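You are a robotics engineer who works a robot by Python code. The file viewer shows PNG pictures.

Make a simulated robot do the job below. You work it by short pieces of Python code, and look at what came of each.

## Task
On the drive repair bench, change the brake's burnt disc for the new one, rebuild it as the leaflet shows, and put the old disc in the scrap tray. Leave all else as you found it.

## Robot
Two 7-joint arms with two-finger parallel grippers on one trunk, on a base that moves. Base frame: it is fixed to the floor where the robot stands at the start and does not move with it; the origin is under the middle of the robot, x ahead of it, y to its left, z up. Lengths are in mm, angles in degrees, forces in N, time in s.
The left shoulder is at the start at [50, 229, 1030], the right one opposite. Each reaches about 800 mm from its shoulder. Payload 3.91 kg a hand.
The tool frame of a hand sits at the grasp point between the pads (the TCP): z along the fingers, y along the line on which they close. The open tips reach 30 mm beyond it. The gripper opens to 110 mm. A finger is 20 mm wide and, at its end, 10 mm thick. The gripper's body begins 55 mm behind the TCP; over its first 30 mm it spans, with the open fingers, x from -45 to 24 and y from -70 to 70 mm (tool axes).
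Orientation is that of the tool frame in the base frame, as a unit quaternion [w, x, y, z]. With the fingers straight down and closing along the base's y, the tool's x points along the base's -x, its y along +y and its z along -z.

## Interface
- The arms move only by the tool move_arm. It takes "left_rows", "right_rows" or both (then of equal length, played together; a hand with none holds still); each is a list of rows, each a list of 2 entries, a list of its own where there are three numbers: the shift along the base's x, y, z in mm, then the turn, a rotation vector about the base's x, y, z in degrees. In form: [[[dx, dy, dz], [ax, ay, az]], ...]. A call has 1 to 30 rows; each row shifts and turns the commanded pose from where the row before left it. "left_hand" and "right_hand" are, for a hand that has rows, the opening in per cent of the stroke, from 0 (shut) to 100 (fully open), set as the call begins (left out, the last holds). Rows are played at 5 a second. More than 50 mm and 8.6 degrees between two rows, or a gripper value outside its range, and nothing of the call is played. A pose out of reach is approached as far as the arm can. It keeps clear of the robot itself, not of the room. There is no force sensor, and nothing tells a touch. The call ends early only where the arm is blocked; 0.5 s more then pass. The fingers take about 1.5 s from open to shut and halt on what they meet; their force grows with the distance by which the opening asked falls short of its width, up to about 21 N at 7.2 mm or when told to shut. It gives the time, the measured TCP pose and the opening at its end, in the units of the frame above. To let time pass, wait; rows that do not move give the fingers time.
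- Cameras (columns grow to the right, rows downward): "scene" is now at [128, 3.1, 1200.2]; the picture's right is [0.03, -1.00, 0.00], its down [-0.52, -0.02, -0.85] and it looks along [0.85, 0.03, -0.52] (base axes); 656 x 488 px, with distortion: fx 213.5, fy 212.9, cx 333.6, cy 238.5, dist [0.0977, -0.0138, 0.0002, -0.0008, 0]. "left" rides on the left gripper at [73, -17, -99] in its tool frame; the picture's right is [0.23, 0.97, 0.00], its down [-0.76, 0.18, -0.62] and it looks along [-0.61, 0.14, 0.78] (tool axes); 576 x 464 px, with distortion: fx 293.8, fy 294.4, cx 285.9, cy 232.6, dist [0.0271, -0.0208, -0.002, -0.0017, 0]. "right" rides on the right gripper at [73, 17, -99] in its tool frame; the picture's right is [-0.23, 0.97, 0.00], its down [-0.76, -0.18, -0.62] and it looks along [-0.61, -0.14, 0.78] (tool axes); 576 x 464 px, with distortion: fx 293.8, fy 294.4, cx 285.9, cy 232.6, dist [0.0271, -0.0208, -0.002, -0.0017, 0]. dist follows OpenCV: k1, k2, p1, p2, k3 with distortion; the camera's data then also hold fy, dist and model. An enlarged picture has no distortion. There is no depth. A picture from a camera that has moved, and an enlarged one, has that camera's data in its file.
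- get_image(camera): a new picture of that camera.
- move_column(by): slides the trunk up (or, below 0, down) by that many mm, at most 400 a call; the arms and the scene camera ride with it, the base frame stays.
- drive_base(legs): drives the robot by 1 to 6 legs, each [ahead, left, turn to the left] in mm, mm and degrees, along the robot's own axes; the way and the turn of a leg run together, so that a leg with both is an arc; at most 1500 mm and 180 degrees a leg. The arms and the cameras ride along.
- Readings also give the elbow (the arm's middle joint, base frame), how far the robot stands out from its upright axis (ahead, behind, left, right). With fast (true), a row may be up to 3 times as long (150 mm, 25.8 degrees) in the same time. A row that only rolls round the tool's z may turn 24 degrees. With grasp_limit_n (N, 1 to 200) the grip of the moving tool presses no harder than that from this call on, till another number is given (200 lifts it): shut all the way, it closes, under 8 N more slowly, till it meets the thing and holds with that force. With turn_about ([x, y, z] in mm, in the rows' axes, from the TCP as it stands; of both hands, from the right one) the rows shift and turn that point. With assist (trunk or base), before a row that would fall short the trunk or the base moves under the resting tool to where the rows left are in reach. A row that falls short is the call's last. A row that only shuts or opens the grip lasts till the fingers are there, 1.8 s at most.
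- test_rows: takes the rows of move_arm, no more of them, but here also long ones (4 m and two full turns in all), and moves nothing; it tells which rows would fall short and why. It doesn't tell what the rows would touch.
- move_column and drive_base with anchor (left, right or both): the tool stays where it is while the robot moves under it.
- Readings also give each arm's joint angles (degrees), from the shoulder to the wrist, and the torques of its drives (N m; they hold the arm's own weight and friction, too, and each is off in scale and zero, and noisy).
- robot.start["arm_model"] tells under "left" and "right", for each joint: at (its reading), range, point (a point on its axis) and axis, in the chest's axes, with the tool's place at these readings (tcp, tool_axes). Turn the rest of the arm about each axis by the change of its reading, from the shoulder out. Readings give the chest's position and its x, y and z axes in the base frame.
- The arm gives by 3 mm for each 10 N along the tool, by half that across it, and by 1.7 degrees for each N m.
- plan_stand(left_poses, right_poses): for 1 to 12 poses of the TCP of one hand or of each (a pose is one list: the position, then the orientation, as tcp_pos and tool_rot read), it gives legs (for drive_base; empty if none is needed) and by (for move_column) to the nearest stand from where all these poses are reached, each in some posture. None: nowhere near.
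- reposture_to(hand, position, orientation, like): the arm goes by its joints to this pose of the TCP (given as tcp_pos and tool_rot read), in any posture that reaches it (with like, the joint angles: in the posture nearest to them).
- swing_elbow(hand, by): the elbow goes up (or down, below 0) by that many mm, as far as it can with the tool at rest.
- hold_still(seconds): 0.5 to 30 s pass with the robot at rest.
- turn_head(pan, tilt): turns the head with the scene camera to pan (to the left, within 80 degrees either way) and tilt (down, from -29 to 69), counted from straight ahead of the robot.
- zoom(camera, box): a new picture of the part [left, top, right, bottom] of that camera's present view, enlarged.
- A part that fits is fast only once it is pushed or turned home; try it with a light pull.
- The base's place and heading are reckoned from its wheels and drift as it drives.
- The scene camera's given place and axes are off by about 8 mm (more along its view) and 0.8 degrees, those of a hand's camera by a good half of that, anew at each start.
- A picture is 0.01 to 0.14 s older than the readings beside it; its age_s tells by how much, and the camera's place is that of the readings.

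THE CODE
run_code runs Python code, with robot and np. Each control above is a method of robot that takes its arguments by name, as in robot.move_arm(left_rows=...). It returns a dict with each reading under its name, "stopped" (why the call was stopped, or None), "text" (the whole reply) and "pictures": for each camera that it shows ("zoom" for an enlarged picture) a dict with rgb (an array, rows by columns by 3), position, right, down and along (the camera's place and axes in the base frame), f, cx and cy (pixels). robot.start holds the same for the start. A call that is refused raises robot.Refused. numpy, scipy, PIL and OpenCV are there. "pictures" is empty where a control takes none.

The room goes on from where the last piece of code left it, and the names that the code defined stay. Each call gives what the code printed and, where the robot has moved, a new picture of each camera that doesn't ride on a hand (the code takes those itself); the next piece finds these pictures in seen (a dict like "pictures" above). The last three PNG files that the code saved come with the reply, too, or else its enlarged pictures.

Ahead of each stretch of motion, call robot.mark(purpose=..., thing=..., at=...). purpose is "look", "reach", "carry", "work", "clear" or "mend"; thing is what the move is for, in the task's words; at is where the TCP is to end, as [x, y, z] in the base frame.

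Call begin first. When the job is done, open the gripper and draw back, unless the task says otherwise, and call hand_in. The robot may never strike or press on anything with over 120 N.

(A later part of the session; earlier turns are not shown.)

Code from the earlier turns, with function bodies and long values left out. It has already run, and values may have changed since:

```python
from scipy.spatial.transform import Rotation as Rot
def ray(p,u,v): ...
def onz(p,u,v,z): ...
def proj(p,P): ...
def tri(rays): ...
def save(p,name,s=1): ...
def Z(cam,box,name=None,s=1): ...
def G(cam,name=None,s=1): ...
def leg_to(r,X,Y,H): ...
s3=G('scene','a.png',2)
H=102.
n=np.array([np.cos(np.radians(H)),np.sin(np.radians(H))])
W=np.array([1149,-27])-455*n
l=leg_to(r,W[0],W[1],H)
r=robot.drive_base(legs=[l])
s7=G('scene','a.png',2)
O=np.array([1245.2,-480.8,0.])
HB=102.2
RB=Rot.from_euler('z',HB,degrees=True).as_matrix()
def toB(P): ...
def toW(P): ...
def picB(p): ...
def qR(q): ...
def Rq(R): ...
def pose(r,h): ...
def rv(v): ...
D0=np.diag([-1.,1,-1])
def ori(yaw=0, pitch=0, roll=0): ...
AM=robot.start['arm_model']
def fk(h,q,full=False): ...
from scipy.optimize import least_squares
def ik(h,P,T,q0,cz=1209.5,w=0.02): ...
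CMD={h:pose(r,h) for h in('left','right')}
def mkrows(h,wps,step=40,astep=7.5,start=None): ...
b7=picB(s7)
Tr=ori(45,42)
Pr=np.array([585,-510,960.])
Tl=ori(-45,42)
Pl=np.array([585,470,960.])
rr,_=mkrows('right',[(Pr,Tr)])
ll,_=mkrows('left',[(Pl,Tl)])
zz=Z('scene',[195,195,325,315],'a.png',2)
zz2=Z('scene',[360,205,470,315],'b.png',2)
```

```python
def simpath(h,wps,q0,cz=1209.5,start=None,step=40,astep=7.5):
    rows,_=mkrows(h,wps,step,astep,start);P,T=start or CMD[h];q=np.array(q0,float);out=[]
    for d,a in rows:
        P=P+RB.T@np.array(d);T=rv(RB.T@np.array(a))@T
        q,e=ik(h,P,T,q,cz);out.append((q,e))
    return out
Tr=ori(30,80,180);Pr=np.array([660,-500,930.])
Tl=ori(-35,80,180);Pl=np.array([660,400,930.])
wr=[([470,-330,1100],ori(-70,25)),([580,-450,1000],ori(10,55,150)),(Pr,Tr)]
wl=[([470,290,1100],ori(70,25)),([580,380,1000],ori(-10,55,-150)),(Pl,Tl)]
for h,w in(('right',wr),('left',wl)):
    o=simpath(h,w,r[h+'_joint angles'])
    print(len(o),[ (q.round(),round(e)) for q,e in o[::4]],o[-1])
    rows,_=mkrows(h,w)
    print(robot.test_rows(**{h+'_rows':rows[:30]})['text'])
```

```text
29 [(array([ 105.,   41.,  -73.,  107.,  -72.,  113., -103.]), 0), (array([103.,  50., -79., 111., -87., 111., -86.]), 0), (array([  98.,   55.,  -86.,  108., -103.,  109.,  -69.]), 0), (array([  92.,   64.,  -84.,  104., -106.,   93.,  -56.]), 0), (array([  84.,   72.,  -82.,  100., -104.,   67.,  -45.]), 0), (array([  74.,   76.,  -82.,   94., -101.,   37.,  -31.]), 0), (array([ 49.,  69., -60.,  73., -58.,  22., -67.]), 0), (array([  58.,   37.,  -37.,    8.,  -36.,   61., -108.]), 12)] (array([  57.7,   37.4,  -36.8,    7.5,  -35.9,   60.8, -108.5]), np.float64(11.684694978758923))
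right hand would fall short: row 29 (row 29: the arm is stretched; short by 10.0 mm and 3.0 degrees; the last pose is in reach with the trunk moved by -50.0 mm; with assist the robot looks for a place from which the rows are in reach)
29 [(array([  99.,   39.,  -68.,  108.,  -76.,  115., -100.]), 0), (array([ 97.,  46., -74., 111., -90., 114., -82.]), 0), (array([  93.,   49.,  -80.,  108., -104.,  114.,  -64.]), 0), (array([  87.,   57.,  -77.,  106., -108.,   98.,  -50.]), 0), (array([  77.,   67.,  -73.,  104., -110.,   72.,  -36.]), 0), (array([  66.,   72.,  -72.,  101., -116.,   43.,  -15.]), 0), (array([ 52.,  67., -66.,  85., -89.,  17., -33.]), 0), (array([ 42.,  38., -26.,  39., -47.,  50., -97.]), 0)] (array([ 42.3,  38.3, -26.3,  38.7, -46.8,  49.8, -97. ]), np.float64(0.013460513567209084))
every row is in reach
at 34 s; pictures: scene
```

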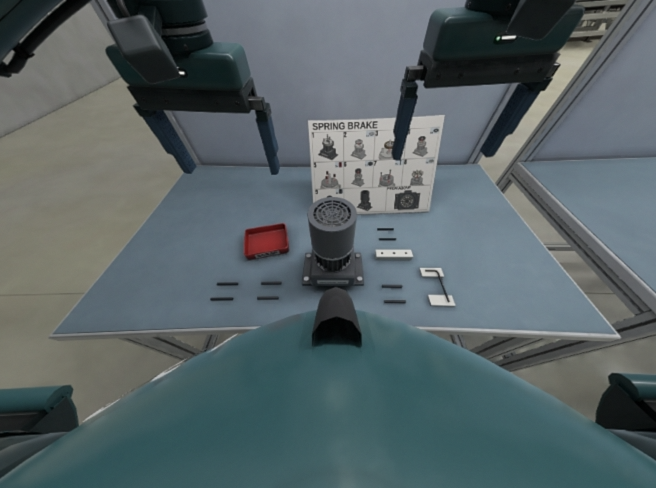

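```python
LAST={'r':r}
ZERO=[[0,0,0],[0,0,0]]
def rep(r,h):
    P,T=pose(r,h);Pc,Tc=CMD[h]
    print(h,'P',P,'err',P-Pc,'rot',np.degrees(Rot.from_matrix(T@Tc.T).as_rotvec()),'gap',r[h+'_finger_gap'],'q',np.round(r[h+'_joint angles']))
def go(left=None,right=None,lh=None,rh=None,step=40,astep=7.5,quiet=False,**kw):
    R={};E={}
    for h,w in(('left',left),('right',right)):
        if w is not None: R[h],E[h]=mkrows(h,w,step,astep)
    n=max(len(v) for v in R.values())
    for h in R: R[h]=R[h]+[ZERO]*(n-len(R[h]))
    for i in range(0,n,30):
        a={h+'_rows':R[h][i:i+30] for h in R}
        if lh is not None: a['left_hand']=lh
        if rh is not None: a['right_hand']=rh
        r=robot.move_arm(**a,**kw);LAST['r']=r
        bad=r['stopped'] or any(k not in robot.start and k!='pictures' for k in r)
        if bad:
            print('!!',r['stopped'],{k:r[k] for k in r if k not in robot.start})
            if r['stopped'] or 'cut short' in r:
                for h in R: CMD[h]=E[h];rep(r,h);CMD[h]=pose(r,h)
                raise RuntimeError('stopped')
    for h in R:
        CMD[h]=E[h]
        if not quiet: rep(r,h)
    return r
def mark(p,t,at): robot.mark(purpose=p,thing=t,at=[float(x) for x in toW(at)])
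def GB(cam,name=None,s=1): return picB(G(cam,name,s))
def ZB(cam,box,name=None,s=1): return picB(Z(cam,box,name,s))
Pr=np.array([645,-500,950.]);wr[-1]=(Pr,Tr)
Pl=np.array([660,380,940.]);wl[-1]=(Pl,Tl)
mark('look','new disc',Pr)
r=go(left=wl,right=wr)
print(r['text'])
pl=GB('left','a.png',2);pr=GB('right','b.png',2)
```

```text
!! None {"left joints allow a turn about the tool's z of": [80.0, -300.0], "right joints allow a turn about the tool's z of": [280.0, -70.0]}
left P [659.9 379.5 939. ] err [-0.1 -0.5 -1. ] rot [-0.  -0.1 -0.1] gap 110.0 q [ 44.  44. -43.  47. -30.  41. -99.]
right P [ 644.5 -500.6  949.5] err [-0.5 -0.6 -0.5] rot [ 0.1  0.  -0.2] gap 110.0 q [  55.   45.  -51.   20.  -21.   58. -106.]
time: 41.4
left_tcp_pos: [734.8, 84.0, 939.0]
left_tool_rot: [-0.356, 0.638, 0.423, 0.536]
left_finger_gap: 110.0
left_joint angles: [43.9, 44.3, -43.4, 47.0, -29.6, 41.2, -99.4]
left_joint torques: [15.34, 7.31, 3.56, 3.27, 0.68, 0.06, 0.05]
left_elbow: [774.4, -354.4, 1049.8]
right_tcp_pos: [1598.3, 254.9, 949.5]
right_tool_rot: [-0.588, 0.312, 0.7, 0.261]
right_finger_gap: 110.0
right_joint angles: [54.6, 44.9, -50.7, 20.0, -20.8, 58.4, -105.6]
right_joint torques: [12.08, 6.76, 2.44, 1.34, 0.88, 0.31, -0.1]
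right_elbow: [1621.9, -146.4, 1086.3]
left joints allow a turn about the tool's z of: [80.0, -300.0]
right joints allow a turn about the tool's z of: [280.0, -70.0]
trunk travel left (down, up): [-430.0, 73.0]
robot x, y, heading: [1247.5, -478.2, 102.1]
stands out: [722.0, 295.0, 536.0, 645.0]
chest position: [1245.6, -480.3, 1207.1]
chest axes: [[-0.2126, 0.9771, -0.0001], [-0.9771, -0.2126, 0.0], [0.0, 0.0001, 1.0]]
head pan, tilt: [-0.1, 50.0]
at 41 s; pictures: scene, a.png, b.png
```

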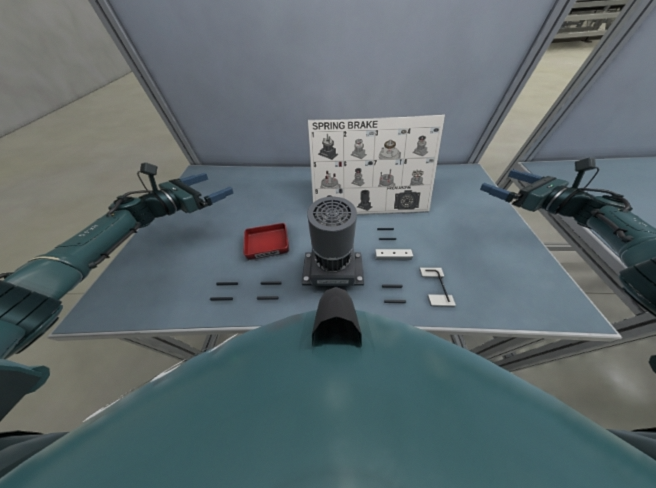

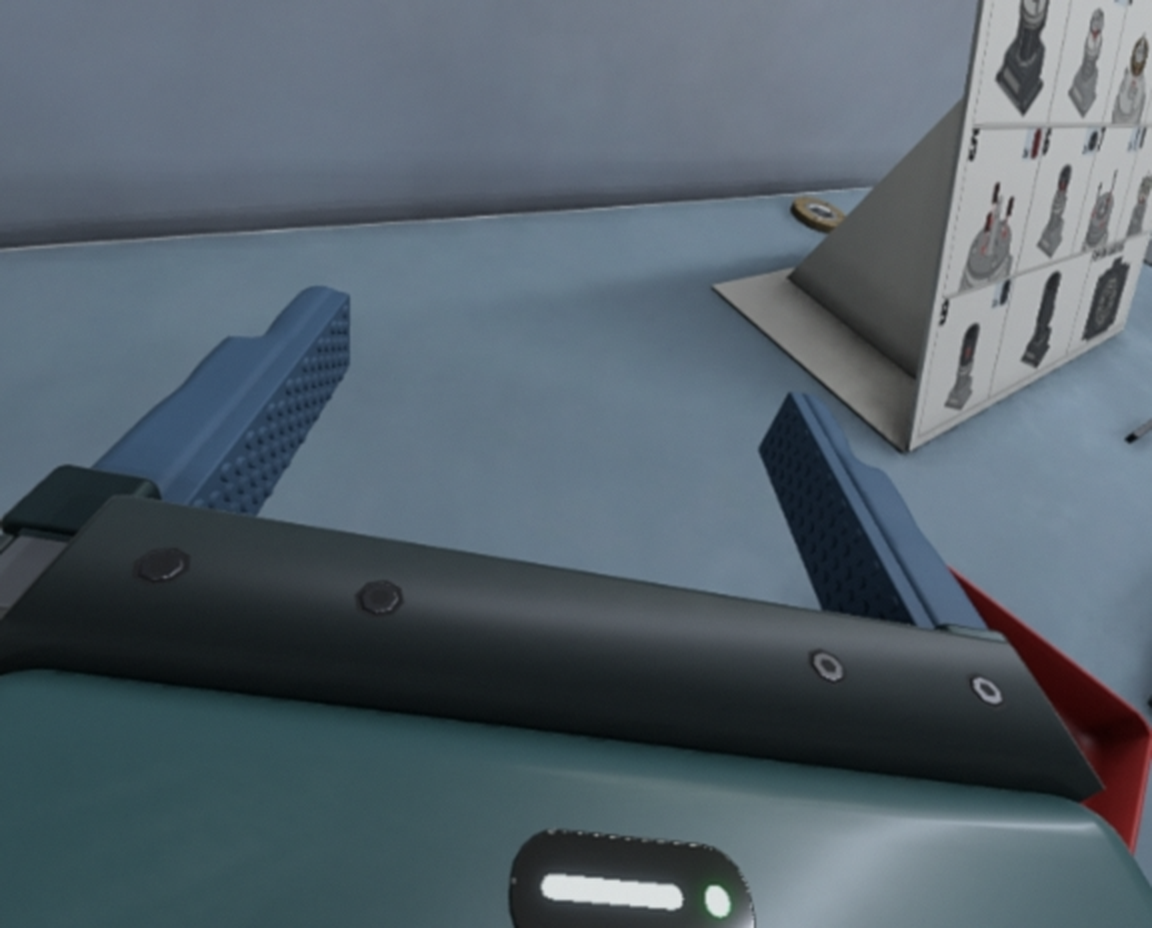

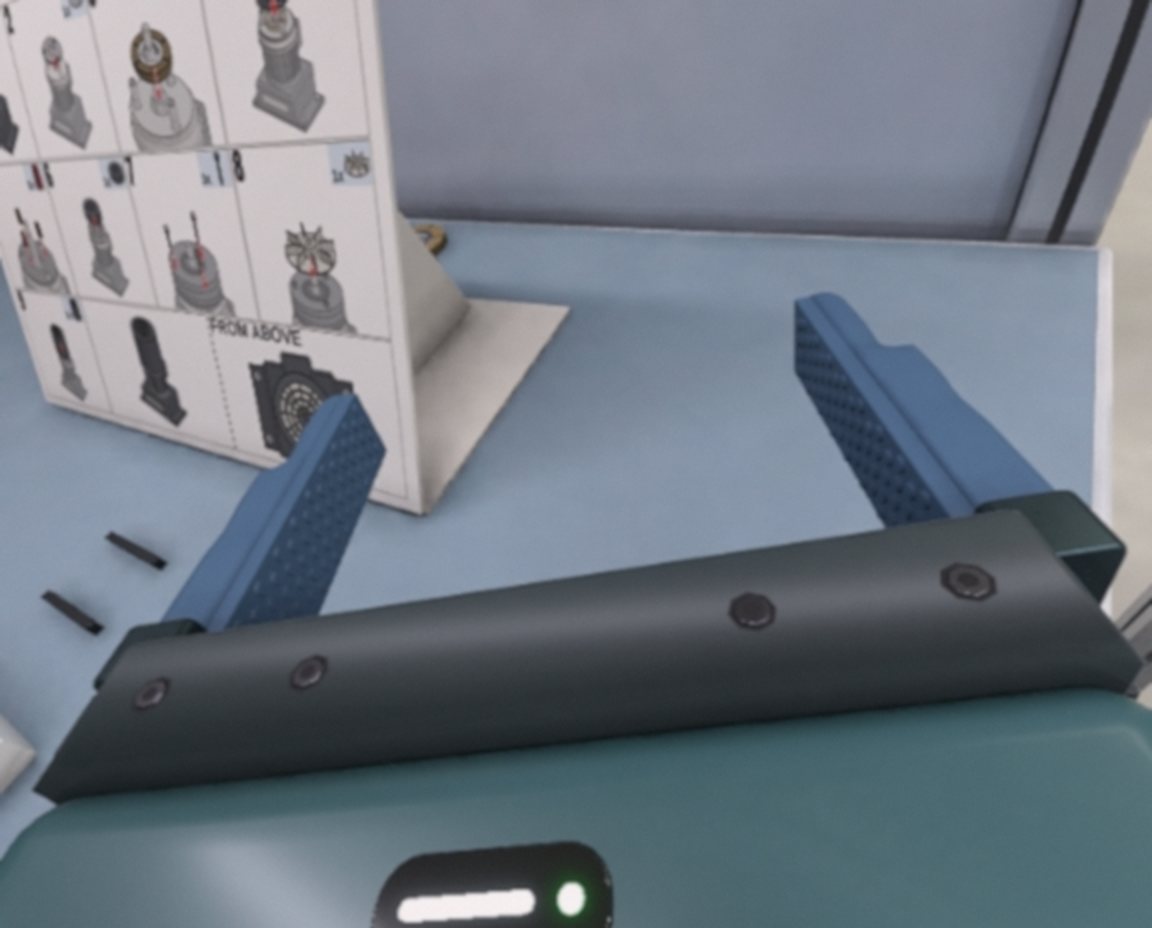

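```python
zl=ZB('left',[345,60,465,160],'a.png',2);zr=ZB('right',[180,80,300,180],'b.png',2)
for nm,(p,u,v) in dict(disc=(pl,410,105),base_bl=(pl,356,143.5),gus_l=(pl,394.5,138),lfl=(pl,453.5,226),back1=(pl,0,126),back2=(pl,420,95),disc_r=(pr,214,118),base_br=(pr,285,154),gus_r=(pr,234,151),lfr=(pr,213,257),bk=(pr,230,112),bk2=(pr,555,125)).items():
    print(nm,onz(p,u,v,803))
```

```text
disc [ 939.8 -150.9  803. ]
base_bl [856.3  84.6 803. ]
gus_l [851.5  -4.3 803. ]
lfl [669.3  75.8 803. ]
back1 [984.  503.4 803. ]
back2 [ 972.9 -226.8  803. ]
disc_r [ 953.7 -149.   803. ]
base_br [ 875.9 -342.   803. ]
gus_r [ 868.9 -254.1  803. ]
lfr [ 689.3 -348.3  803. ]
bk [ 976.1 -171.2  803. ]
bk2 [ 978.3 -644.   803. ]
at 41 s; pictures: a.png, b.png
```

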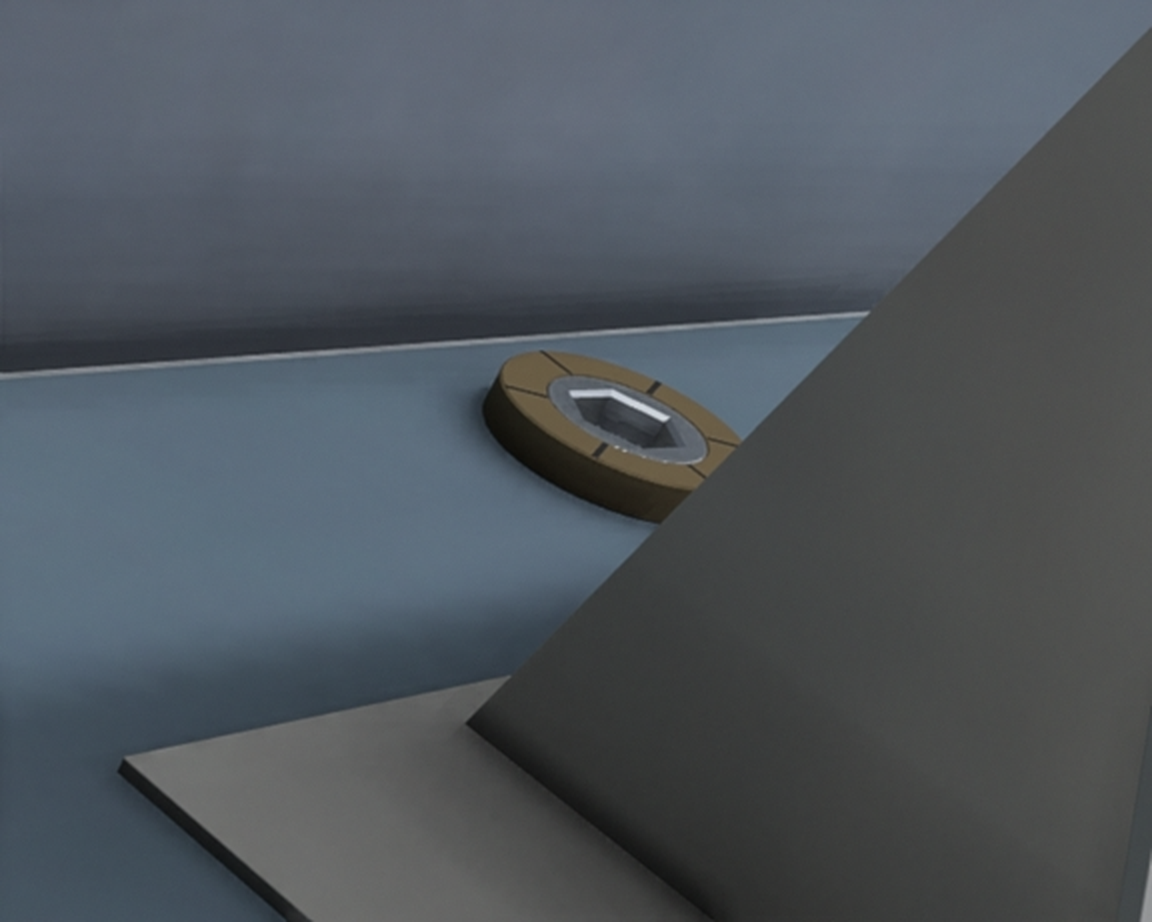

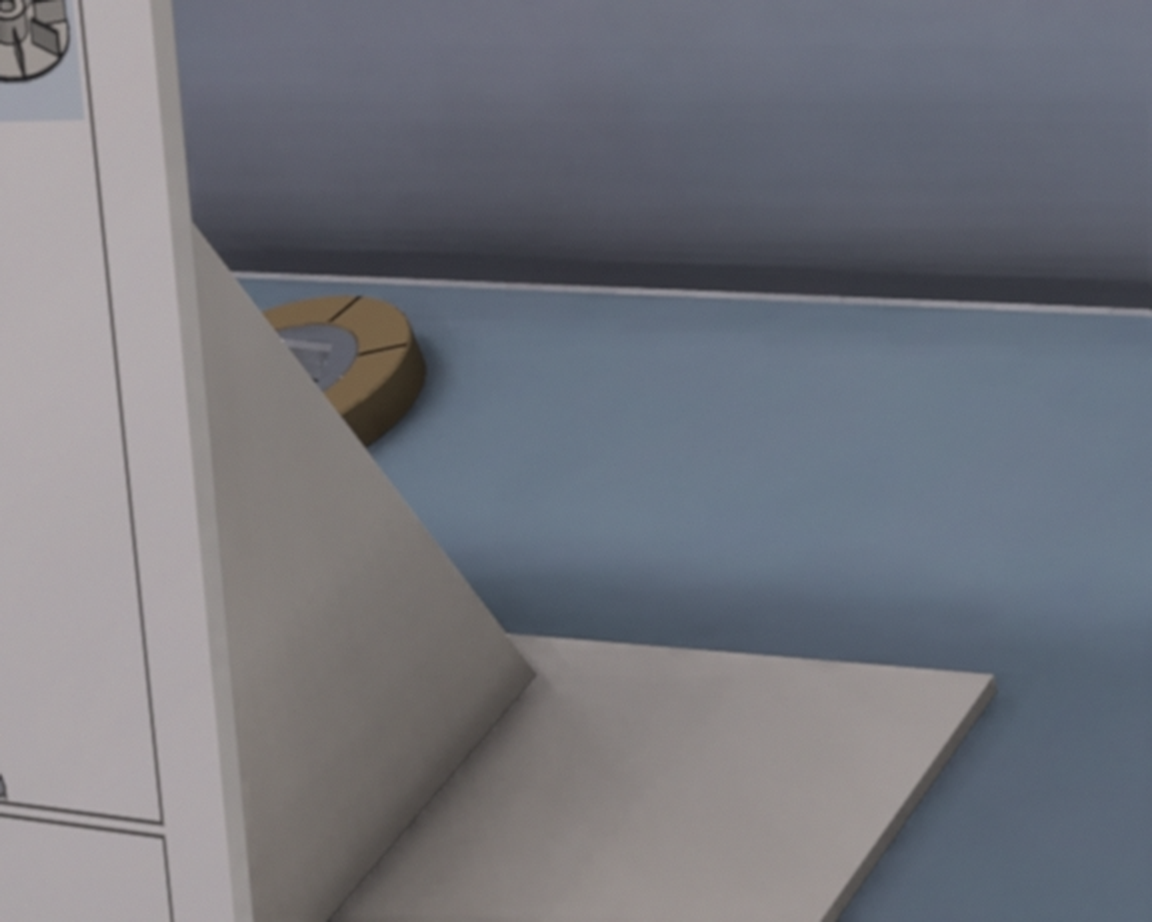

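```python
s8=GB('scene')
zs=ZB('scene',[300,105,460,225])
save(zs,'a.png',2)
print(tri([ray(zl,625/2,420/2),ray(zr,292/2,358/2)]))
print(tri([ray(pr,213,257),ray(s8,430,211.5)]))
def PW(P,T): return list(map(float,toW(P)))+Rq(RB@T)
D=np.array([940,-140,815.])
for h in('left','right'):
  for yaw,pit in[(0,0),(0,30),(0,45),(-90,45),(-90,60),(-90,75),(-70,60),(-60,70),(90,45),(90,60),(70,60),(60,70)]:
    for roll in(180,):
        try:
            x=robot.plan_stand(**{h+'_poses':[PW(D,ori(yaw,pit,roll))]})
            print(h,yaw,pit,x['text'].replace('\n',' | ') if x else x)
        except Exception as e: print(h,yaw,pit,'ERR',e)
```

```text
(array([ 939.4, -149.8,  805.6]), [np.float64(3.4861539446626173), np.float64(3.48615394466272)])
(array([ 690.2, -350.5,  808.6]), [np.float64(3.3925609739184335), np.float64(3.3925609739185463)])
left 0 0 legs: None | by: None
left 0 30 legs: [[75.0, -75.0, 0.0], [0.0, 0.0, -90.0]] | by: -200.0
left 0 45 legs: [[75.0, -150.0, 0.0], [0.0, 0.0, -60.0]] | by: -300.0
left -90 45 legs: None | by: None
left -90 60 legs: None | by: None
left -90 75 legs: None | by: None
left -70 60 legs: [[75.0, 75.0, 0.0], [0.0, 0.0, -90.0]] | by: -300.0
left -60 70 legs: [[75.0, 0.0, 0.0], [0.0, 0.0, -60.0]] | by: -300.0
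left 90 45 legs: None | by: None
left 90 60 legs: None | by: None
left 70 60 legs: [[75.0, -225.0, 0.0], [0.0, 0.0, -90.0]] | by: -300.0
left 60 70 legs: [[75.0, -300.0, 0.0], [0.0, 0.0, -60.0]] | by: -300.0
right 0 0 legs: None | by: None
right 0 30 legs: [[75.0, -75.0, 0.0], [0.0, 0.0, 60.0]] | by: -300.0
right 0 45 legs: [[75.0, -75.0, 0.0], [0.0, 0.0, 60.0]] | by: -300.0
right -90 45 legs: None | by: None
right -90 60 legs: None | by: None
right -90 75 legs: None | by: None
right -70 60 legs: [[75.0, 0.0, 0.0], [0.0, 0.0, 90.0]] | by: -300.0
right -60 70 legs: [[75.0, 75.0, 0.0], [0.0, 0.0, 60.0]] | by: -300.0
right 90 45 legs: None | by: None
right 90 60 legs: None | by: None
right 70 60 legs: [[75.0, -375.0, 0.0], [0.0, 0.0, 90.0]] | by: -300.0
right 60 70 legs: [[75.0, -150.0, 0.0], [0.0, 0.0, 60.0]] | by: -300.0
at 41 s; pictures: scene, a.png
```

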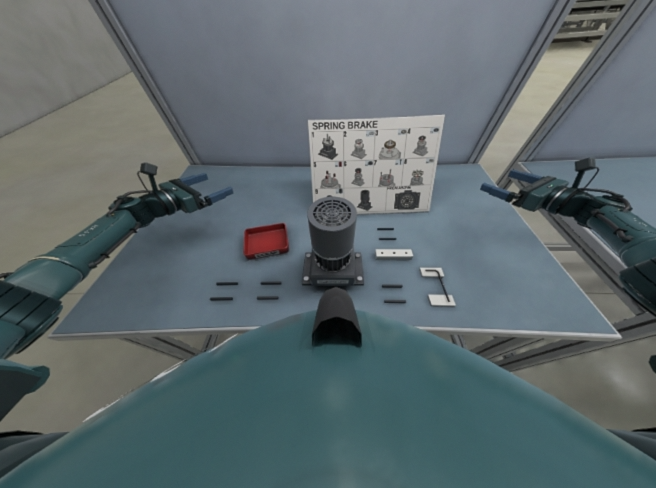

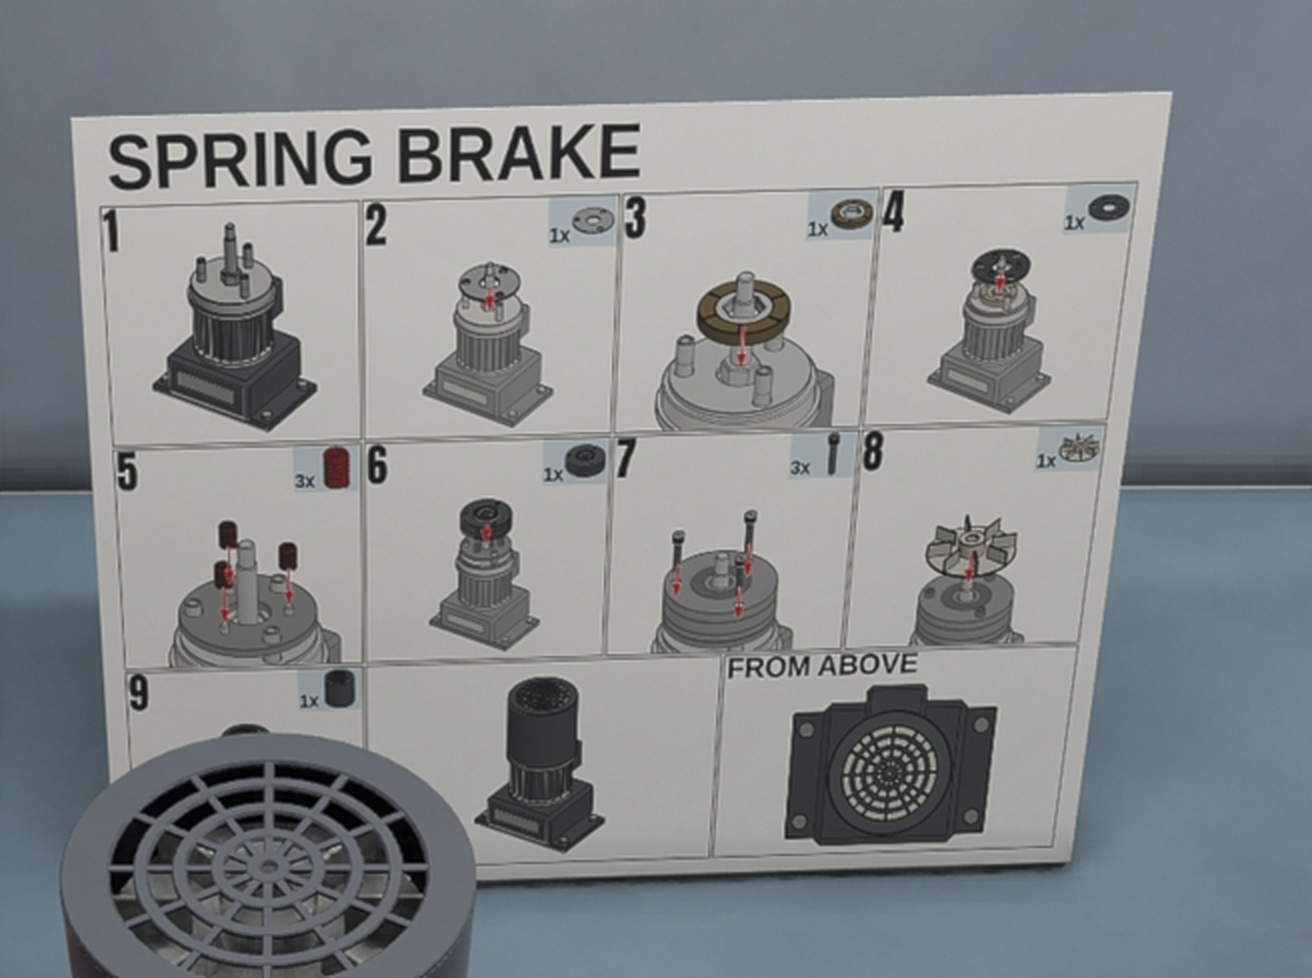

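```python
q=np.array(AM['right']['at'],float)
for j4 in(2,10,20,30,40):
    q[3]=j4;P,T,pts,axs=fk('right',q,True);print(j4,np.linalg.norm(pts[5]-pts[1]),np.linalg.norm(pts[3]-pts[1]),np.linalg.norm(pts[5]-pts[3]))
TL=ori(40,-15,180);TR=ori(-40,-15,180)
print(TL)
wl=[([500,380,980],ori(0,40,180)),([300,340,1020],TL)]
wr=[([500,-440,980],ori(0,40,180)),([300,-340,1020],TR)]
for h,w in(('right',wr),('left',wl)):
    rows,_=mkrows(h,w)
    print(len(rows),robot.test_rows(**{h+'_rows':rows[:30]})['text'],simpath(h,w,r[h+'_joint angles'])[-1])
```

```text
2 610.6960900388982 310.70766002787894 300.6880276964814
10 611.248264329975 310.70766002787894 300.68802769648147
20 607.7529482608676 310.70766002787894 300.68802769648147
30 599.6335401214162 310.70766002787894 300.68802769648147
40 586.9518862811212 310.70766002787894 300.6880276964814
[[ 0.7  0.6 -0.2]
 [ 0.6 -0.8 -0.2]
 [-0.3 -0.  -1. ]]
16 every row is in reach (array([ 81.1,  86.8, -82.1, 124.1, -76.3,  92.8,  77.6]), np.float64(0.0010700406650392728))
17 every row is in reach (array([ 58.9,  86.4, -59.1, 124.2, -77. ,  94.2,  77.9]), np.float64(0.0008580714575386239))
at 41 s; pictures: scene
```

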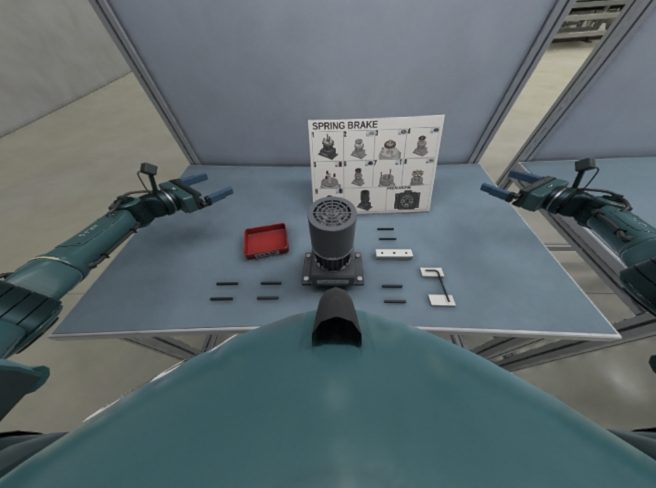

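```python
mark('clear','leaflet',[300,-340,1020])
def _go_patch(): pass
r=go(left=wl,right=wr)
print(r['text'])
pl2=GB('left','a.png',2);pr2=GB('right','b.png',2)
```

```text
!! None {"left joints allow a turn about the tool's z of": [250.0, -90.0], "right joints allow a turn about the tool's z of": [90.0, -250.0]}
left P [ 300.7  339.7 1016.4] err [ 0.7 -0.3 -3.6] rot [-0.1  0.1 -0.1] gap 110.0 q [ 32.  84. -32. 124. -79.  97.  78.]
right P [ 297.8 -340.5 1018.1] err [-2.2 -0.5 -1.9] rot [ 0.3 -0.  -0.3] gap 110.0 q [ 86.  88. -87. 125. -76.  92.  78.]
time: 47.1
left_tcp_pos: [849.6, -258.7, 1016.4]
left_tool_rot: [0.125, 0.322, 0.938, -0.043]
left_finger_gap: 110.0
left_joint angles: [32.5, 84.3, -31.6, 123.9, -78.6, 96.9, 78.0]
left_joint torques: [7.56, 8.17, 4.23, 0.67, 0.35, 0.03, 0.06]
left_elbow: [703.9, -509.1, 1183.2]
right_tcp_pos: [1515.1, -117.8, 1018.1]
right_tool_rot: [0.066, 0.85, 0.51, -0.114]
right_finger_gap: 110.0
right_joint angles: [85.9, 87.5, -87.2, 124.7, -76.0, 92.1, 77.6]
right_joint torques: [4.72, 0.8, 5.03, -0.19, 0.37, 0.06, 0.01]
right_elbow: [1752.6, -284.5, 1209.0]
left joints allow a turn about the tool's z of: [250.0, -90.0]
right joints allow a turn about the tool's z of: [90.0, -250.0]
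trunk travel left (down, up): [-430.0, 73.0]
robot x, y, heading: [1247.5, -478.2, 102.1]
stands out: [392.0, 295.0, 602.0, 600.0]
chest position: [1247.3, -479.2, 1208.5]
chest axes: [[-0.2126, 0.9771, 0.0], [-0.9771, -0.2126, 0.0], [0.0, 0.0, 1.0]]
head pan, tilt: [-0.1, 50.0]
at 47 s; pictures: scene, a.png, b.png
```

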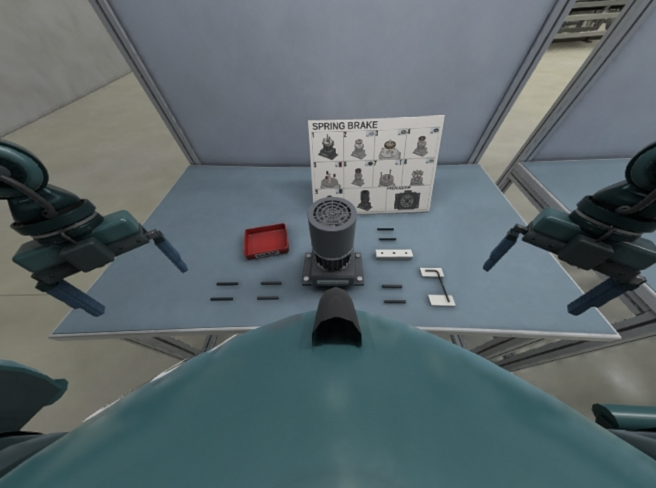

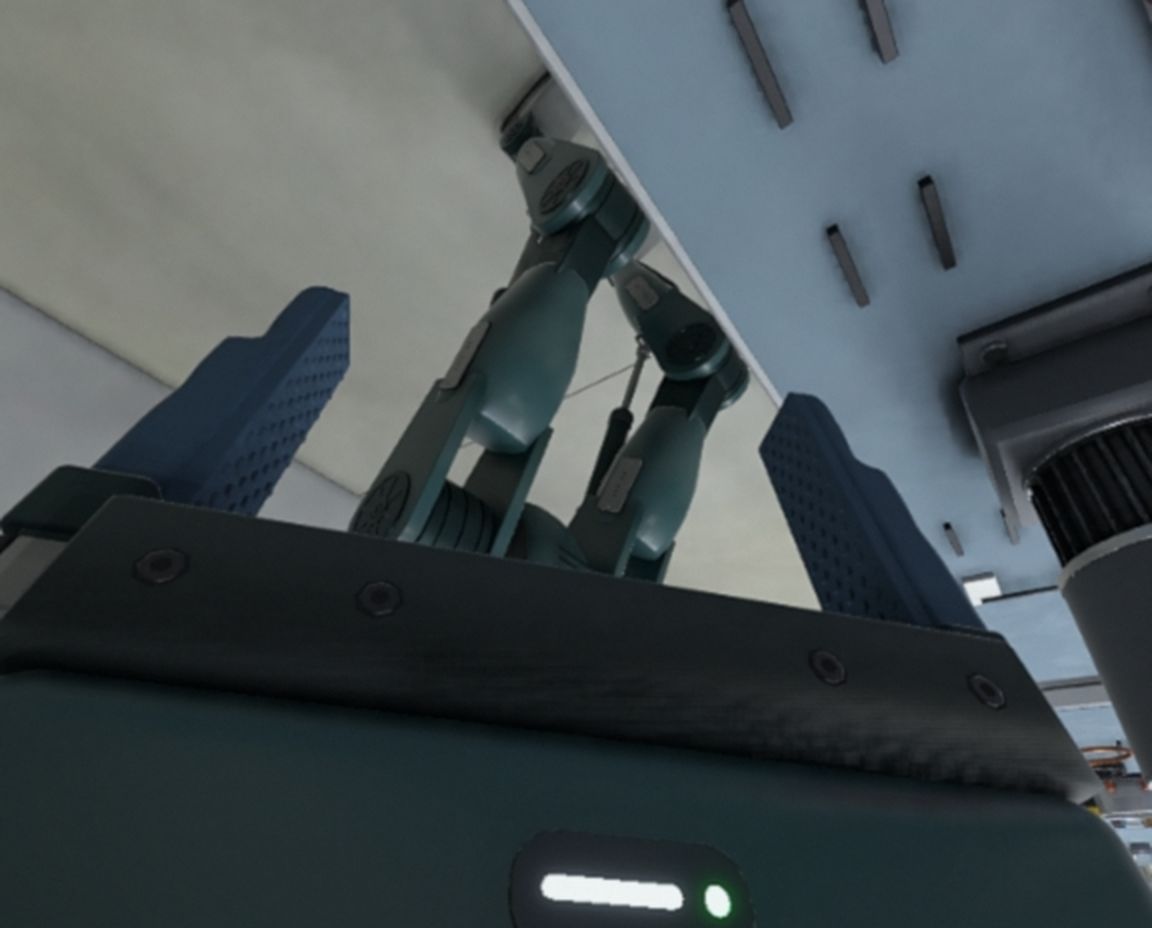

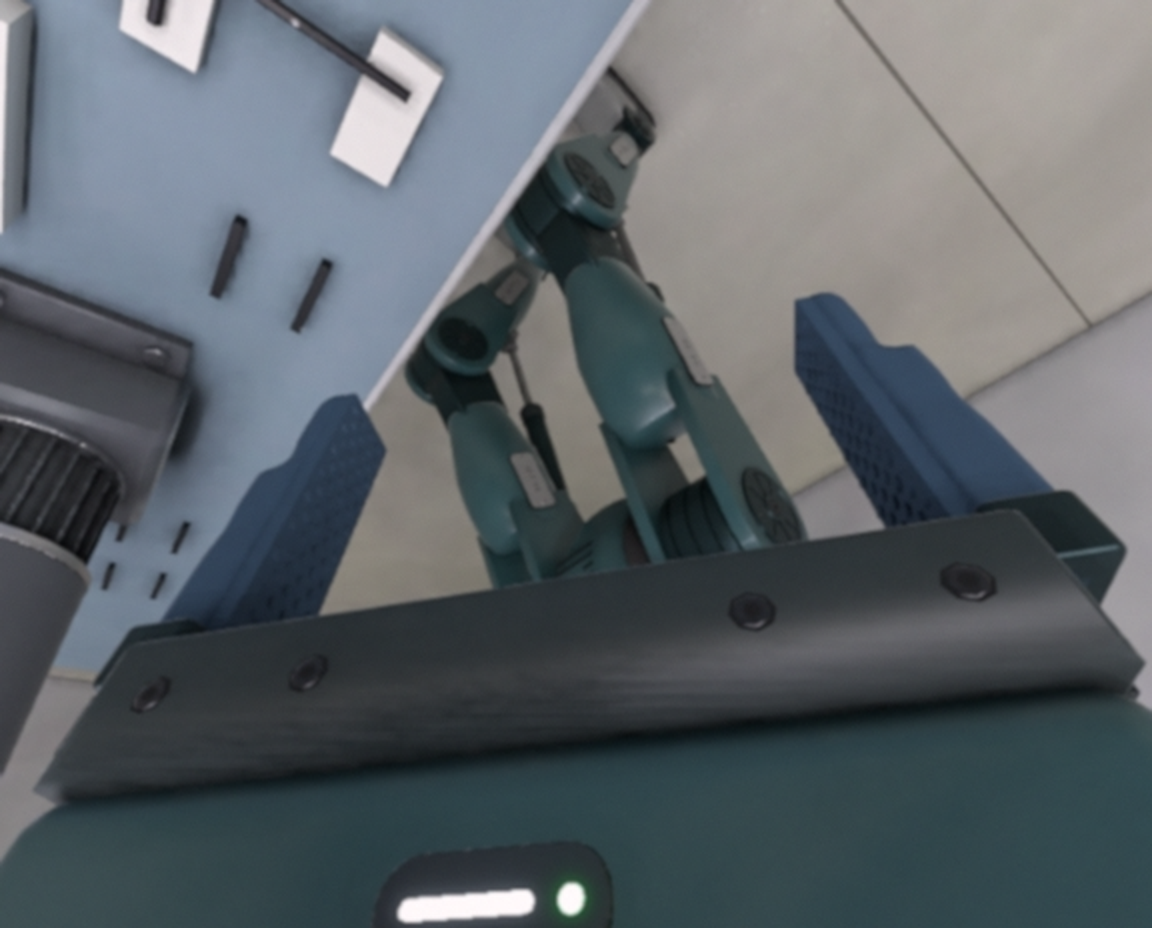

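```python
print('foot L',onz(pl2,250,66,0),onz(pl2,274,36,0),'foot R',onz(pr2,328,66,0),onz(pr2,305,34,0))
print('hip L outer',tri([ray(pl2,190,252),ray(pr2,247,292)]))
for z in(700,750,800,850): print(z,onz(pl2,191,252,z),onz(pr2,386,252,z))
print('knee R', tri([ray(pl2,346,172),ray(pr2,294,90)]),'knee L inner',tri([ray(pl2,281,93),ray(pr2,230,168)]))
print('plate', tri([ray(pl2,310,243),ray(pr2,344,174)]))
for z in (400,450,500): print(z,onz(pr2,294,90,z),onz(pl2,281,93,z))
s9=GB('scene')
for nm,uv in dict(fl=(50,336),bl=(190,165),fr=(621,337),br=(480,165)).items(): print(nm,onz(s9,*uv,803))
print(toB(onz(s3,221,418,0)),toB(onz(s3,134,321,803)))
```

```text
foot L [-90.3 140.1   0. ] [ 38.4 162.    0. ] foot R [-107.9 -149.5    0. ] [  23.  -177.4    0. ]
hip L outer (array([-12.2, 184.7, 799.3]), [np.float64(39.70344356833803), np.float64(39.703443568337974)])
700 [-232.8   73.7  700. ] [-247.1  -76.2  700. ]
750 [-157.1  117.1  750. ] [-170.2 -119.1  750. ]
800 [-81.4 160.5 800. ] [ -93.3 -162.   800. ]
850 [ -5.6 203.9 850. ] [ -16.4 -204.9  850. ]
knee R (array([  98.6, -159.2,  398.7]), [np.float64(5.824896350488597), np.float64(5.824896350488605)]) knee L inner (array([ 95.6, 148.7, 390.7]), [np.float64(4.231552325527978), np.float64(4.231552325527992)])
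plate (array([ -25.8, -157.4,  615.8]), [np.float64(2.39728294707485), np.float64(2.397282947074959)])
400 [  92.8 -159.   400. ] [ 94.7 151.7 400. ]
450 [ 112.2 -177.5  450. ] [114.1 170.8 450. ]
500 [ 131.5 -195.9  500. ] [133.4 189.8 500. ]
fl [290.3 627.5 803. ]
bl [998.  630.6 803. ]
fr [ 286.4 -638.8  803. ]
br [ 996.8 -648.6  803. ]
[347.5 596.7   0. ] [302.2 630.5 803. ]
at 47 s; pictures: none, as the robot has not moved
```

```python
def chest(r):
    C=toB(r['chest position']);A=RB.T@np.array(r['chest axes']).T
    return C,A
def ikB(h,P,T,q0,C,A=np.eye(3),w=0.02):
    return ik(h,A.T@(np.array(P,float)-C),A.T@T,q0,0,w)
def sim(h,wps,r=None,C=None,A=None,start=None,q0=None,every=3,step=40,astep=7.5):
    r=r or LAST['r']
    if C is None: C,A=chest(r)
    if A is None: A=np.eye(3)
    rows,_=mkrows(h,wps,step,astep,start);P,T=start or CMD[h];q=np.array(q0 if q0 is not None else r[h+'_joint angles'],float)
    for i,(d,a) in enumerate(rows):
        P=P+RB.T@np.array(d);T=rv(RB.T@np.array(a))@T
        q,e=ikB(h,P,T,q,C,A)
        if i%every==0 or i==len(rows)-1:
            pts=fk(h,q,True)[2];print(i,P.round(),q.round(),'e',round(e,1),'elb',(A@pts[3]+C).round(),'wr',(A@pts[5]+C).round())
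    return q
def test(h,wps,**k):
    rows,_=mkrows(h,wps,step=1e3,astep=170)
    print(robot.test_rows(**{h+'_rows':rows})['text'])
Tside=ori(-90,0,180)
ws=[([200,-540,1020],ori(-65,-8,180)),([70,-620,1020],Tside)]
qs=sim('right',ws);test('right',ws)
Tg=ori(-80,58,180)
for Yc in(830,850,870):
  for cz in (930,980):
    Pg=np.array([940,-155,813.])-30*Tg[:,2]
    q,e=ikB('right',Pg,Tg,[80,100,-85,25,-80,40,80],np.array([830,Yc,cz]));print(Yc,cz,q.round(),round(e,1))
```

```text
0 [ 283. -373. 1020.] [ 86.  94. -87. 125. -77.  93.  75.] e 0.0 elb [  49. -542. 1210.] wr [ 316. -404. 1204.]
3 [ 233. -473. 1020.] [ 86. 112. -88. 121. -80.  93.  65.] e 0.0 elb [ -47. -526. 1216.] wr [ 253. -501. 1207.]
6 [ 168. -560. 1020.] [ 86. 126. -88. 113. -84.  91.  59.] e 0.0 elb [-114. -494. 1220.] wr [ 175. -578. 1209.]
9 [  70. -620. 1020.] [ 87. 140. -90. 108. -88.  88.  58.] e 0.0 elb [-174. -445. 1222.] wr [  70. -620. 1210.]
every row is in reach
830 930 [  65.  111.  -87.   48. -100.   27.   36.] 0.0
830 980 [  66.  108.  -99.   47. -100.   19.   44.] 0.0
850 930 [ 71. 105. -87.  36. -93.  29.  22.] 0.0
850 980 [  77.  103. -105.   34.  -86.   21.   24.] 0.0
870 930 [ 81.  91. -85.   8. -80.  31.  -6.] 1.3
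870 980 [ 31.  88. -93.   8. -17.  24. -13.] 3.2
at 47 s; pictures: scene
```

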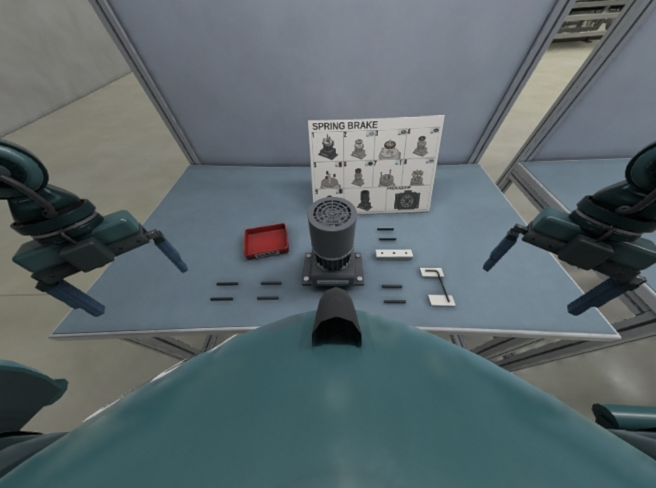

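```python
mark('reach','new disc',[860,310,1020])
r=go(right=ws)
r=robot.drive_base(legs=[[0,930,0],[770,0,0]]);LAST['r']=r
print(r['text'])
def sync(r):
    LAST['r']=r
    for h in CMD: CMD[h]=pose(r,h)
sync(r)
print(chest(r),CMD['right'][0])
p=GB('right','a.png',2)
```

```text
!! None {"right joints allow a turn about the tool's z of": [110.0, -230.0]}
right P [  68.8 -619.4 1019.4] err [-1.2  0.6 -0.6] rot [-0.2 -0.4 -0.3] gap 110.0 q [ 87. 141. -90. 108. -88.  86.  58.]
time: 63.3
left_tcp_pos: [-58.3, -282.5, 1017.9]
left_tool_rot: [0.125, 0.321, 0.938, -0.042]
left_finger_gap: 110.0
left_joint angles: [32.1, 84.4, -31.9, 123.9, -78.9, 96.3, 77.8]
left_joint torques: [7.17, 8.18, 4.62, 0.31, 0.39, 0.08, 0.1]
left_elbow: [-202.4, -534.0, 1188.8]
right_tcp_pos: [929.5, -303.7, 1017.9]
right_tool_rot: [-0.002, 0.994, 0.107, 0.001]
right_finger_gap: 110.0
right_joint angles: [86.7, 140.5, -90.5, 108.3, -88.4, 86.5, 57.9]
right_joint torques: [-4.98, 1.35, 5.63, -0.65, 0.17, 0.02, -0.05]
right_elbow: [808.1, -579.3, 1222.6]
trunk travel left (down, up): [-432.0, 71.0]
robot x, y, heading: [342.6, -500.4, 102.4]
stands out: [391.0, 295.0, 602.0, 719.0]
chest position: [340.4, -500.9, 1213.8]
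chest axes: [[-0.2148, 0.9767, 0.0], [-0.9767, -0.2148, 0.0], [0.0, 0.0, 1.0]]
head pan, tilt: [-0.1, 50.0]
stopped in leg 2: the robot was blocked (the scanner: something stands in the base's way); the commanded pose is now the measured one
(array([ 171.6,  888.6, 1213.8]), array([[ 1., -0.,  0.],
       [ 0.,  1.,  0.],
       [ 0.,  0.,  1.]])) [ 239.8  271.1 1017.9]
at 63 s; pictures: scene, a.png
```

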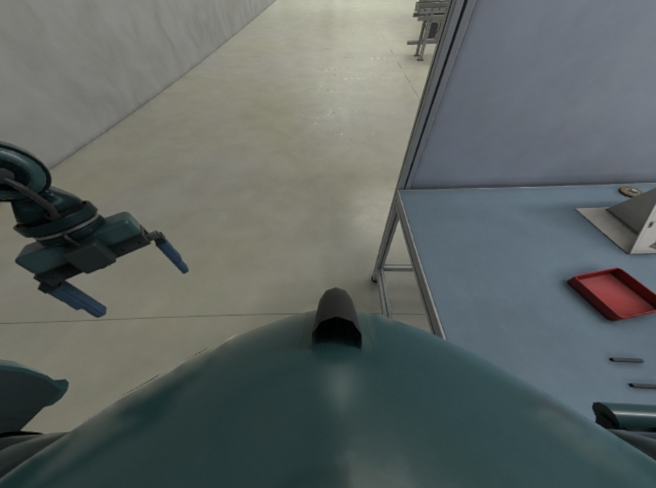

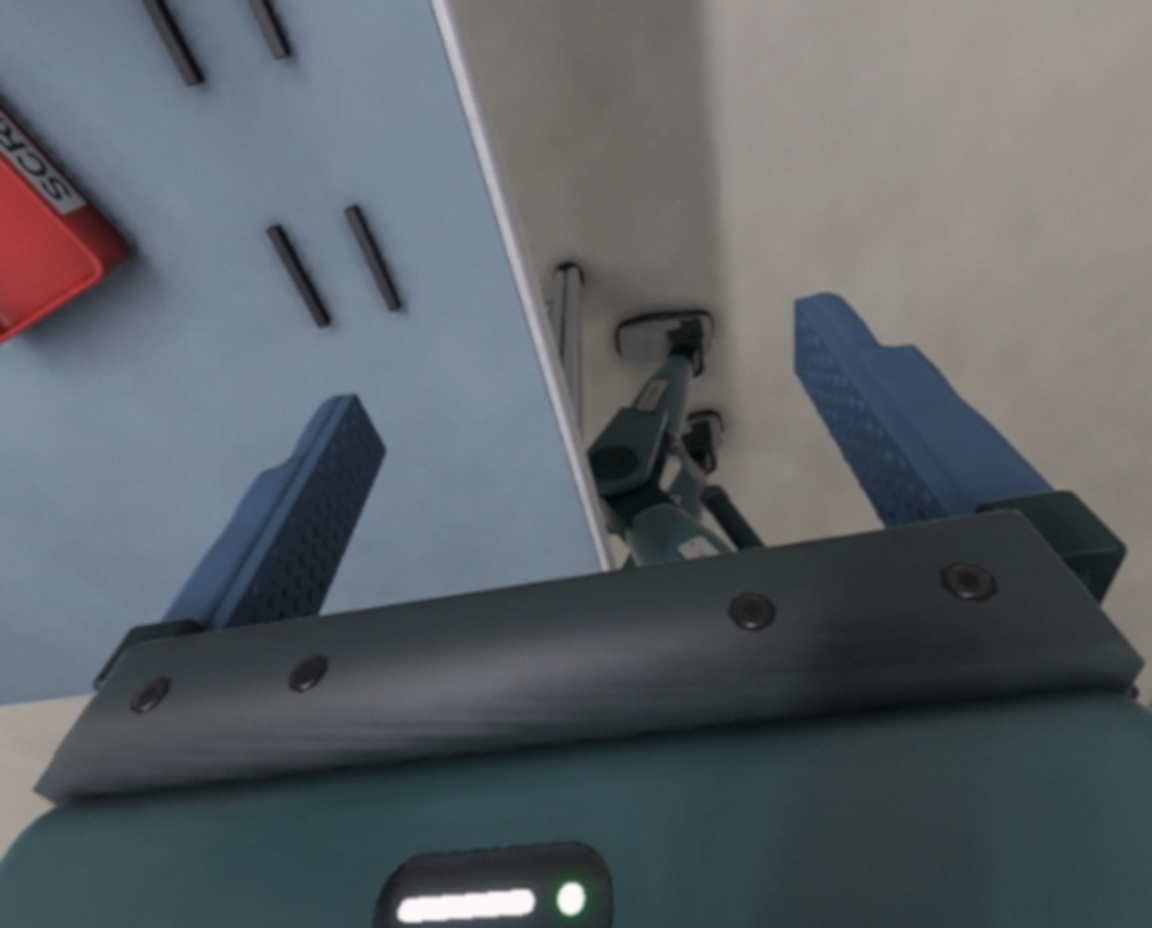

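```python
s10=GB('scene')
for nm,uv in dict(bl=(399,190),edge=(443,335),disc=(629,191),basebl=(577,208),lf=(630,253)).items(): print(nm,onz(s10,*uv,803))
print('post foot',onz(s10,375,281,0))
print('leg foot',onz(p,284,137,0),'foot',onz(p,309,167,0),onz(p,356,160,0),onz(p,335,156,0),onz(p,361,207,0),'edge',onz(p,220,0,803),onz(p,303,284,803))
zq=ZB('scene',[560,160,656,260],'a.png',1.5)
import time
for Yd in(-155,-100,-50,0,50,100,200):
    Pg=np.array([940,Yd,813.])-30*Tg[:,2]
    t=time.time()
    for h in('right','left'):
        x=robot.plan_stand(**{h+'_poses':[PW(Pg,Tg)]});print(Yd,h,x['text'].replace('\n',' | '))
```

```text
bl [1005.8  623.2  803. ]
edge [446.5 631.  803. ]
disc [ 972.  -178.4  803. ]
basebl [885.3  45.7 803. ]
lf [692.3  40.2 803. ]
post foot [1028.2  599.3    0. ]
leg foot [331.3 602.4   0. ] foot [259.8 746.5   0. ] [ 69.1 759.3   0. ] [149.7 723.1   0. ] [ 65.4 992.3   0. ] edge [279.6 188.3 803. ] [279.3 548.2 803. ]
-155 right legs: [[1200.0, -525.0, 0.0], [0.0, 0.0, -15.0]] | by: -200.0
-155 left legs: [[1200.0, -975.0, 0.0], [0.0, 0.0, 15.0]] | by: -200.0
-100 right legs: [[1200.0, -450.0, 0.0], [0.0, 0.0, -15.0]] | by: -200.0
-100 left legs: [[1200.0, -900.0, 0.0], [0.0, 0.0, 15.0]] | by: -200.0
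-50 right legs: [[1200.0, -375.0, 0.0], [0.0, 0.0, -15.0]] | by: -200.0
-50 left legs: [[1200.0, -825.0, 0.0], [0.0, 0.0, 15.0]] | by: -200.0
0 right legs: [[1200.0, -375.0, 0.0], [0.0, 0.0, -15.0]] | by: -200.0
0 left legs: [[1200.0, -825.0, 0.0], [0.0, 0.0, 15.0]] | by: -200.0
50 right legs: [[600.0, 75.0, 0.0]] | by: -300.0
50 left legs: [[1200.0, -750.0, 0.0], [0.0, 0.0, 15.0]] | by: -200.0
100 right legs: [[525.0, 75.0, 0.0]] | by: -200.0
100 left legs: [[1200.0, -675.0, 0.0], [0.0, 0.0, 15.0]] | by: -200.0
200 right legs: [[375.0, 75.0, 0.0]] | by: -200.0
200 left legs: [[1200.0, -600.0, 0.0], [0.0, 0.0, 15.0]] | by: -200.0
at 63 s; pictures: scene, a.png
```

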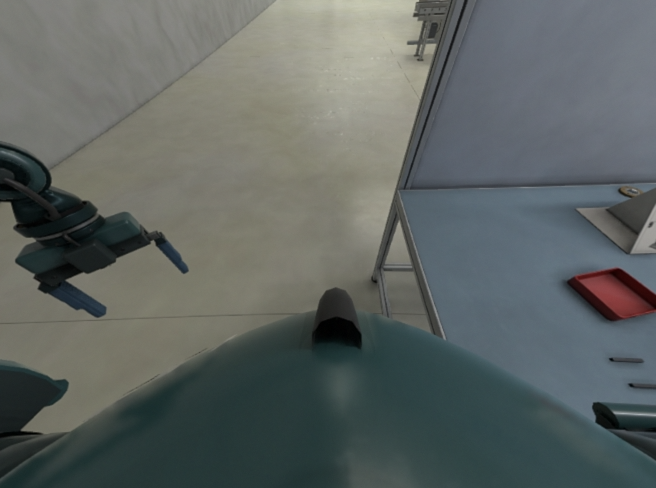

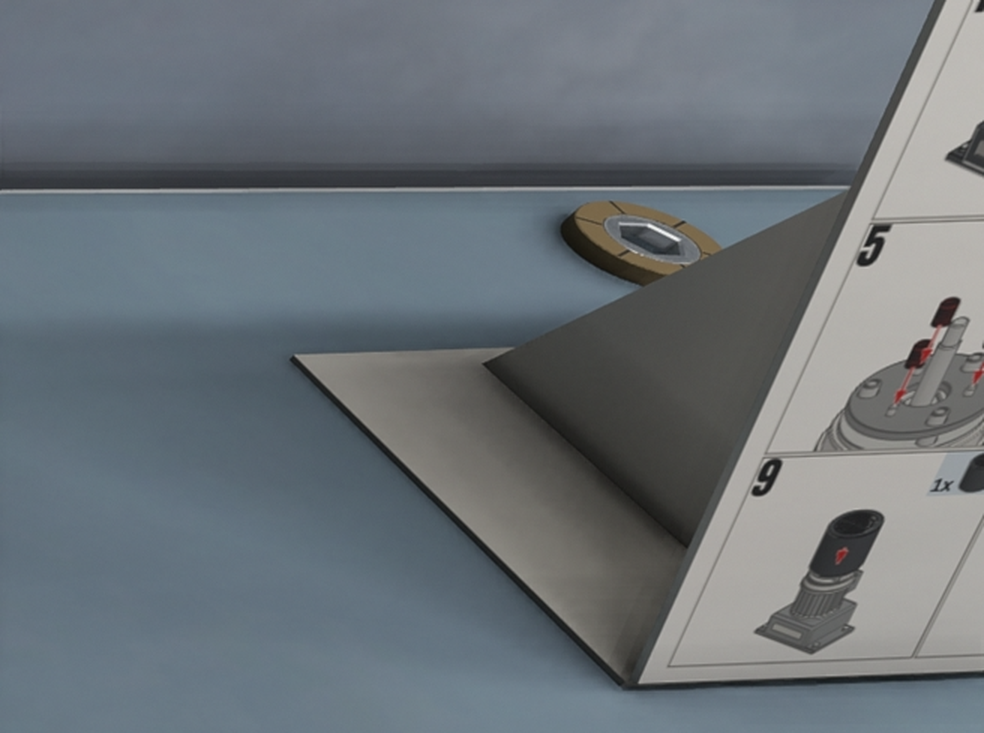

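```python
bz2=picB(zz2);bz=picB(zz)
for nm,uv in dict(tip=(949,849),bend=(858,583),short=(755,583),mark=(901,703)).items(): print(nm,onz(bz2,uv[0]/2,uv[1]/2,812))
print('tip',tri([ray(bz2,949/2,849/2),ray(pr2,408/2,96/2)]),'mark',tri([ray(bz2,901/2,703/2),ray(pr2,296/2,23/2)]),'short',tri([ray(bz2,755/2,583/2),ray(pr2,155/2,25/2)]))
print('blk',tri([ray(bz2,1002/2,881/2),ray(pr2,443/2,70/2)]),tri([ray(bz2,777/2,794/2),ray(pr2,331/2,152/2)]))
print('rest',tri([ray(bz2,585/2,852/2),ray(pr2,329/2,262/2)]))
# disc size
for uv in[(500,378),(545,352),(745,442),(700,490),(600,457),(657,383),(625,420)]: print(onz(zl,uv[0]/2,uv[1]/2,812))
print('wedge top',onz(pl,482,50,1000),onz(pr,199,105,900))
o,d=ray(pl,482,50);print(o+d*(-4-o[1])/d[1]);o,d=ray(pr,199,105);print(o+d*(-254-o[1])/d[1])
# gripper body width from s7
P,T=toB([1018.8,-130.5,1202.2]),D0
for uv in[(106,50),(243,45),(135,108),(251,112),(268,100),(129,88)]:
    o,d=ray(b7,*uv);print(uv,o+d*(P[0]-24-o[0])/d[0]-P)
```

```text
tip [ 352.7 -297.5  812. ]
bend [ 444.1 -298.6  812. ]
short [ 444.1 -265.   812. ]
mark [ 400.6 -298.7  812. ]
tip (array([ 343.8, -295.1,  820.4]), [np.float64(5.561968030754355), np.float64(5.561968030754296)]) mark (array([ 388.9, -294.5,  822.5]), [np.float64(6.009630122694722), np.float64(6.009630122694765)]) short (array([ 432.1, -261.9,  820.1]), [np.float64(6.419890850472116), np.float64(6.41989085047234)])
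blk (array([ 336.1, -310.3,  815.5]), [np.float64(5.828544375405058), np.float64(5.828544375405052)]) (array([ 362.1, -251.4,  816.3]), [np.float64(6.118148650284231), np.float64(6.118148650284282)])
rest (array([ 344.3, -191.5,  813.1]), [np.float64(7.164444513042591), np.float64(7.164444513042505)])
[ 943.9 -105.2  812. ]
[ 952.2 -130.   812. ]
[ 910.5 -152.6  812. ]
[ 896.  -118.4  812. ]
[ 911.7 -102.6  812. ]
[ 936.  -151.4  812. ]
[ 923.6 -125.2  812. ]
wedge top [ 681.6  266.1 1000. ] [ 826.3 -274.1  900. ]
[804.3  -4.  957.2]
[ 843.6 -254.   890.1]
(106, 50) [-24.   43.3  96.1]
(243, 45) [-24.  -71.7 104.5]
(135, 108) [-24.   51.6  53.2]
(251, 112) [-24.  -62.1  54.6]
(268, 100) [-24.  -82.5  65.7]
(129, 88) [-24.   44.8  70. ]
at 63 s; pictures: none, as the robot has not moved
```

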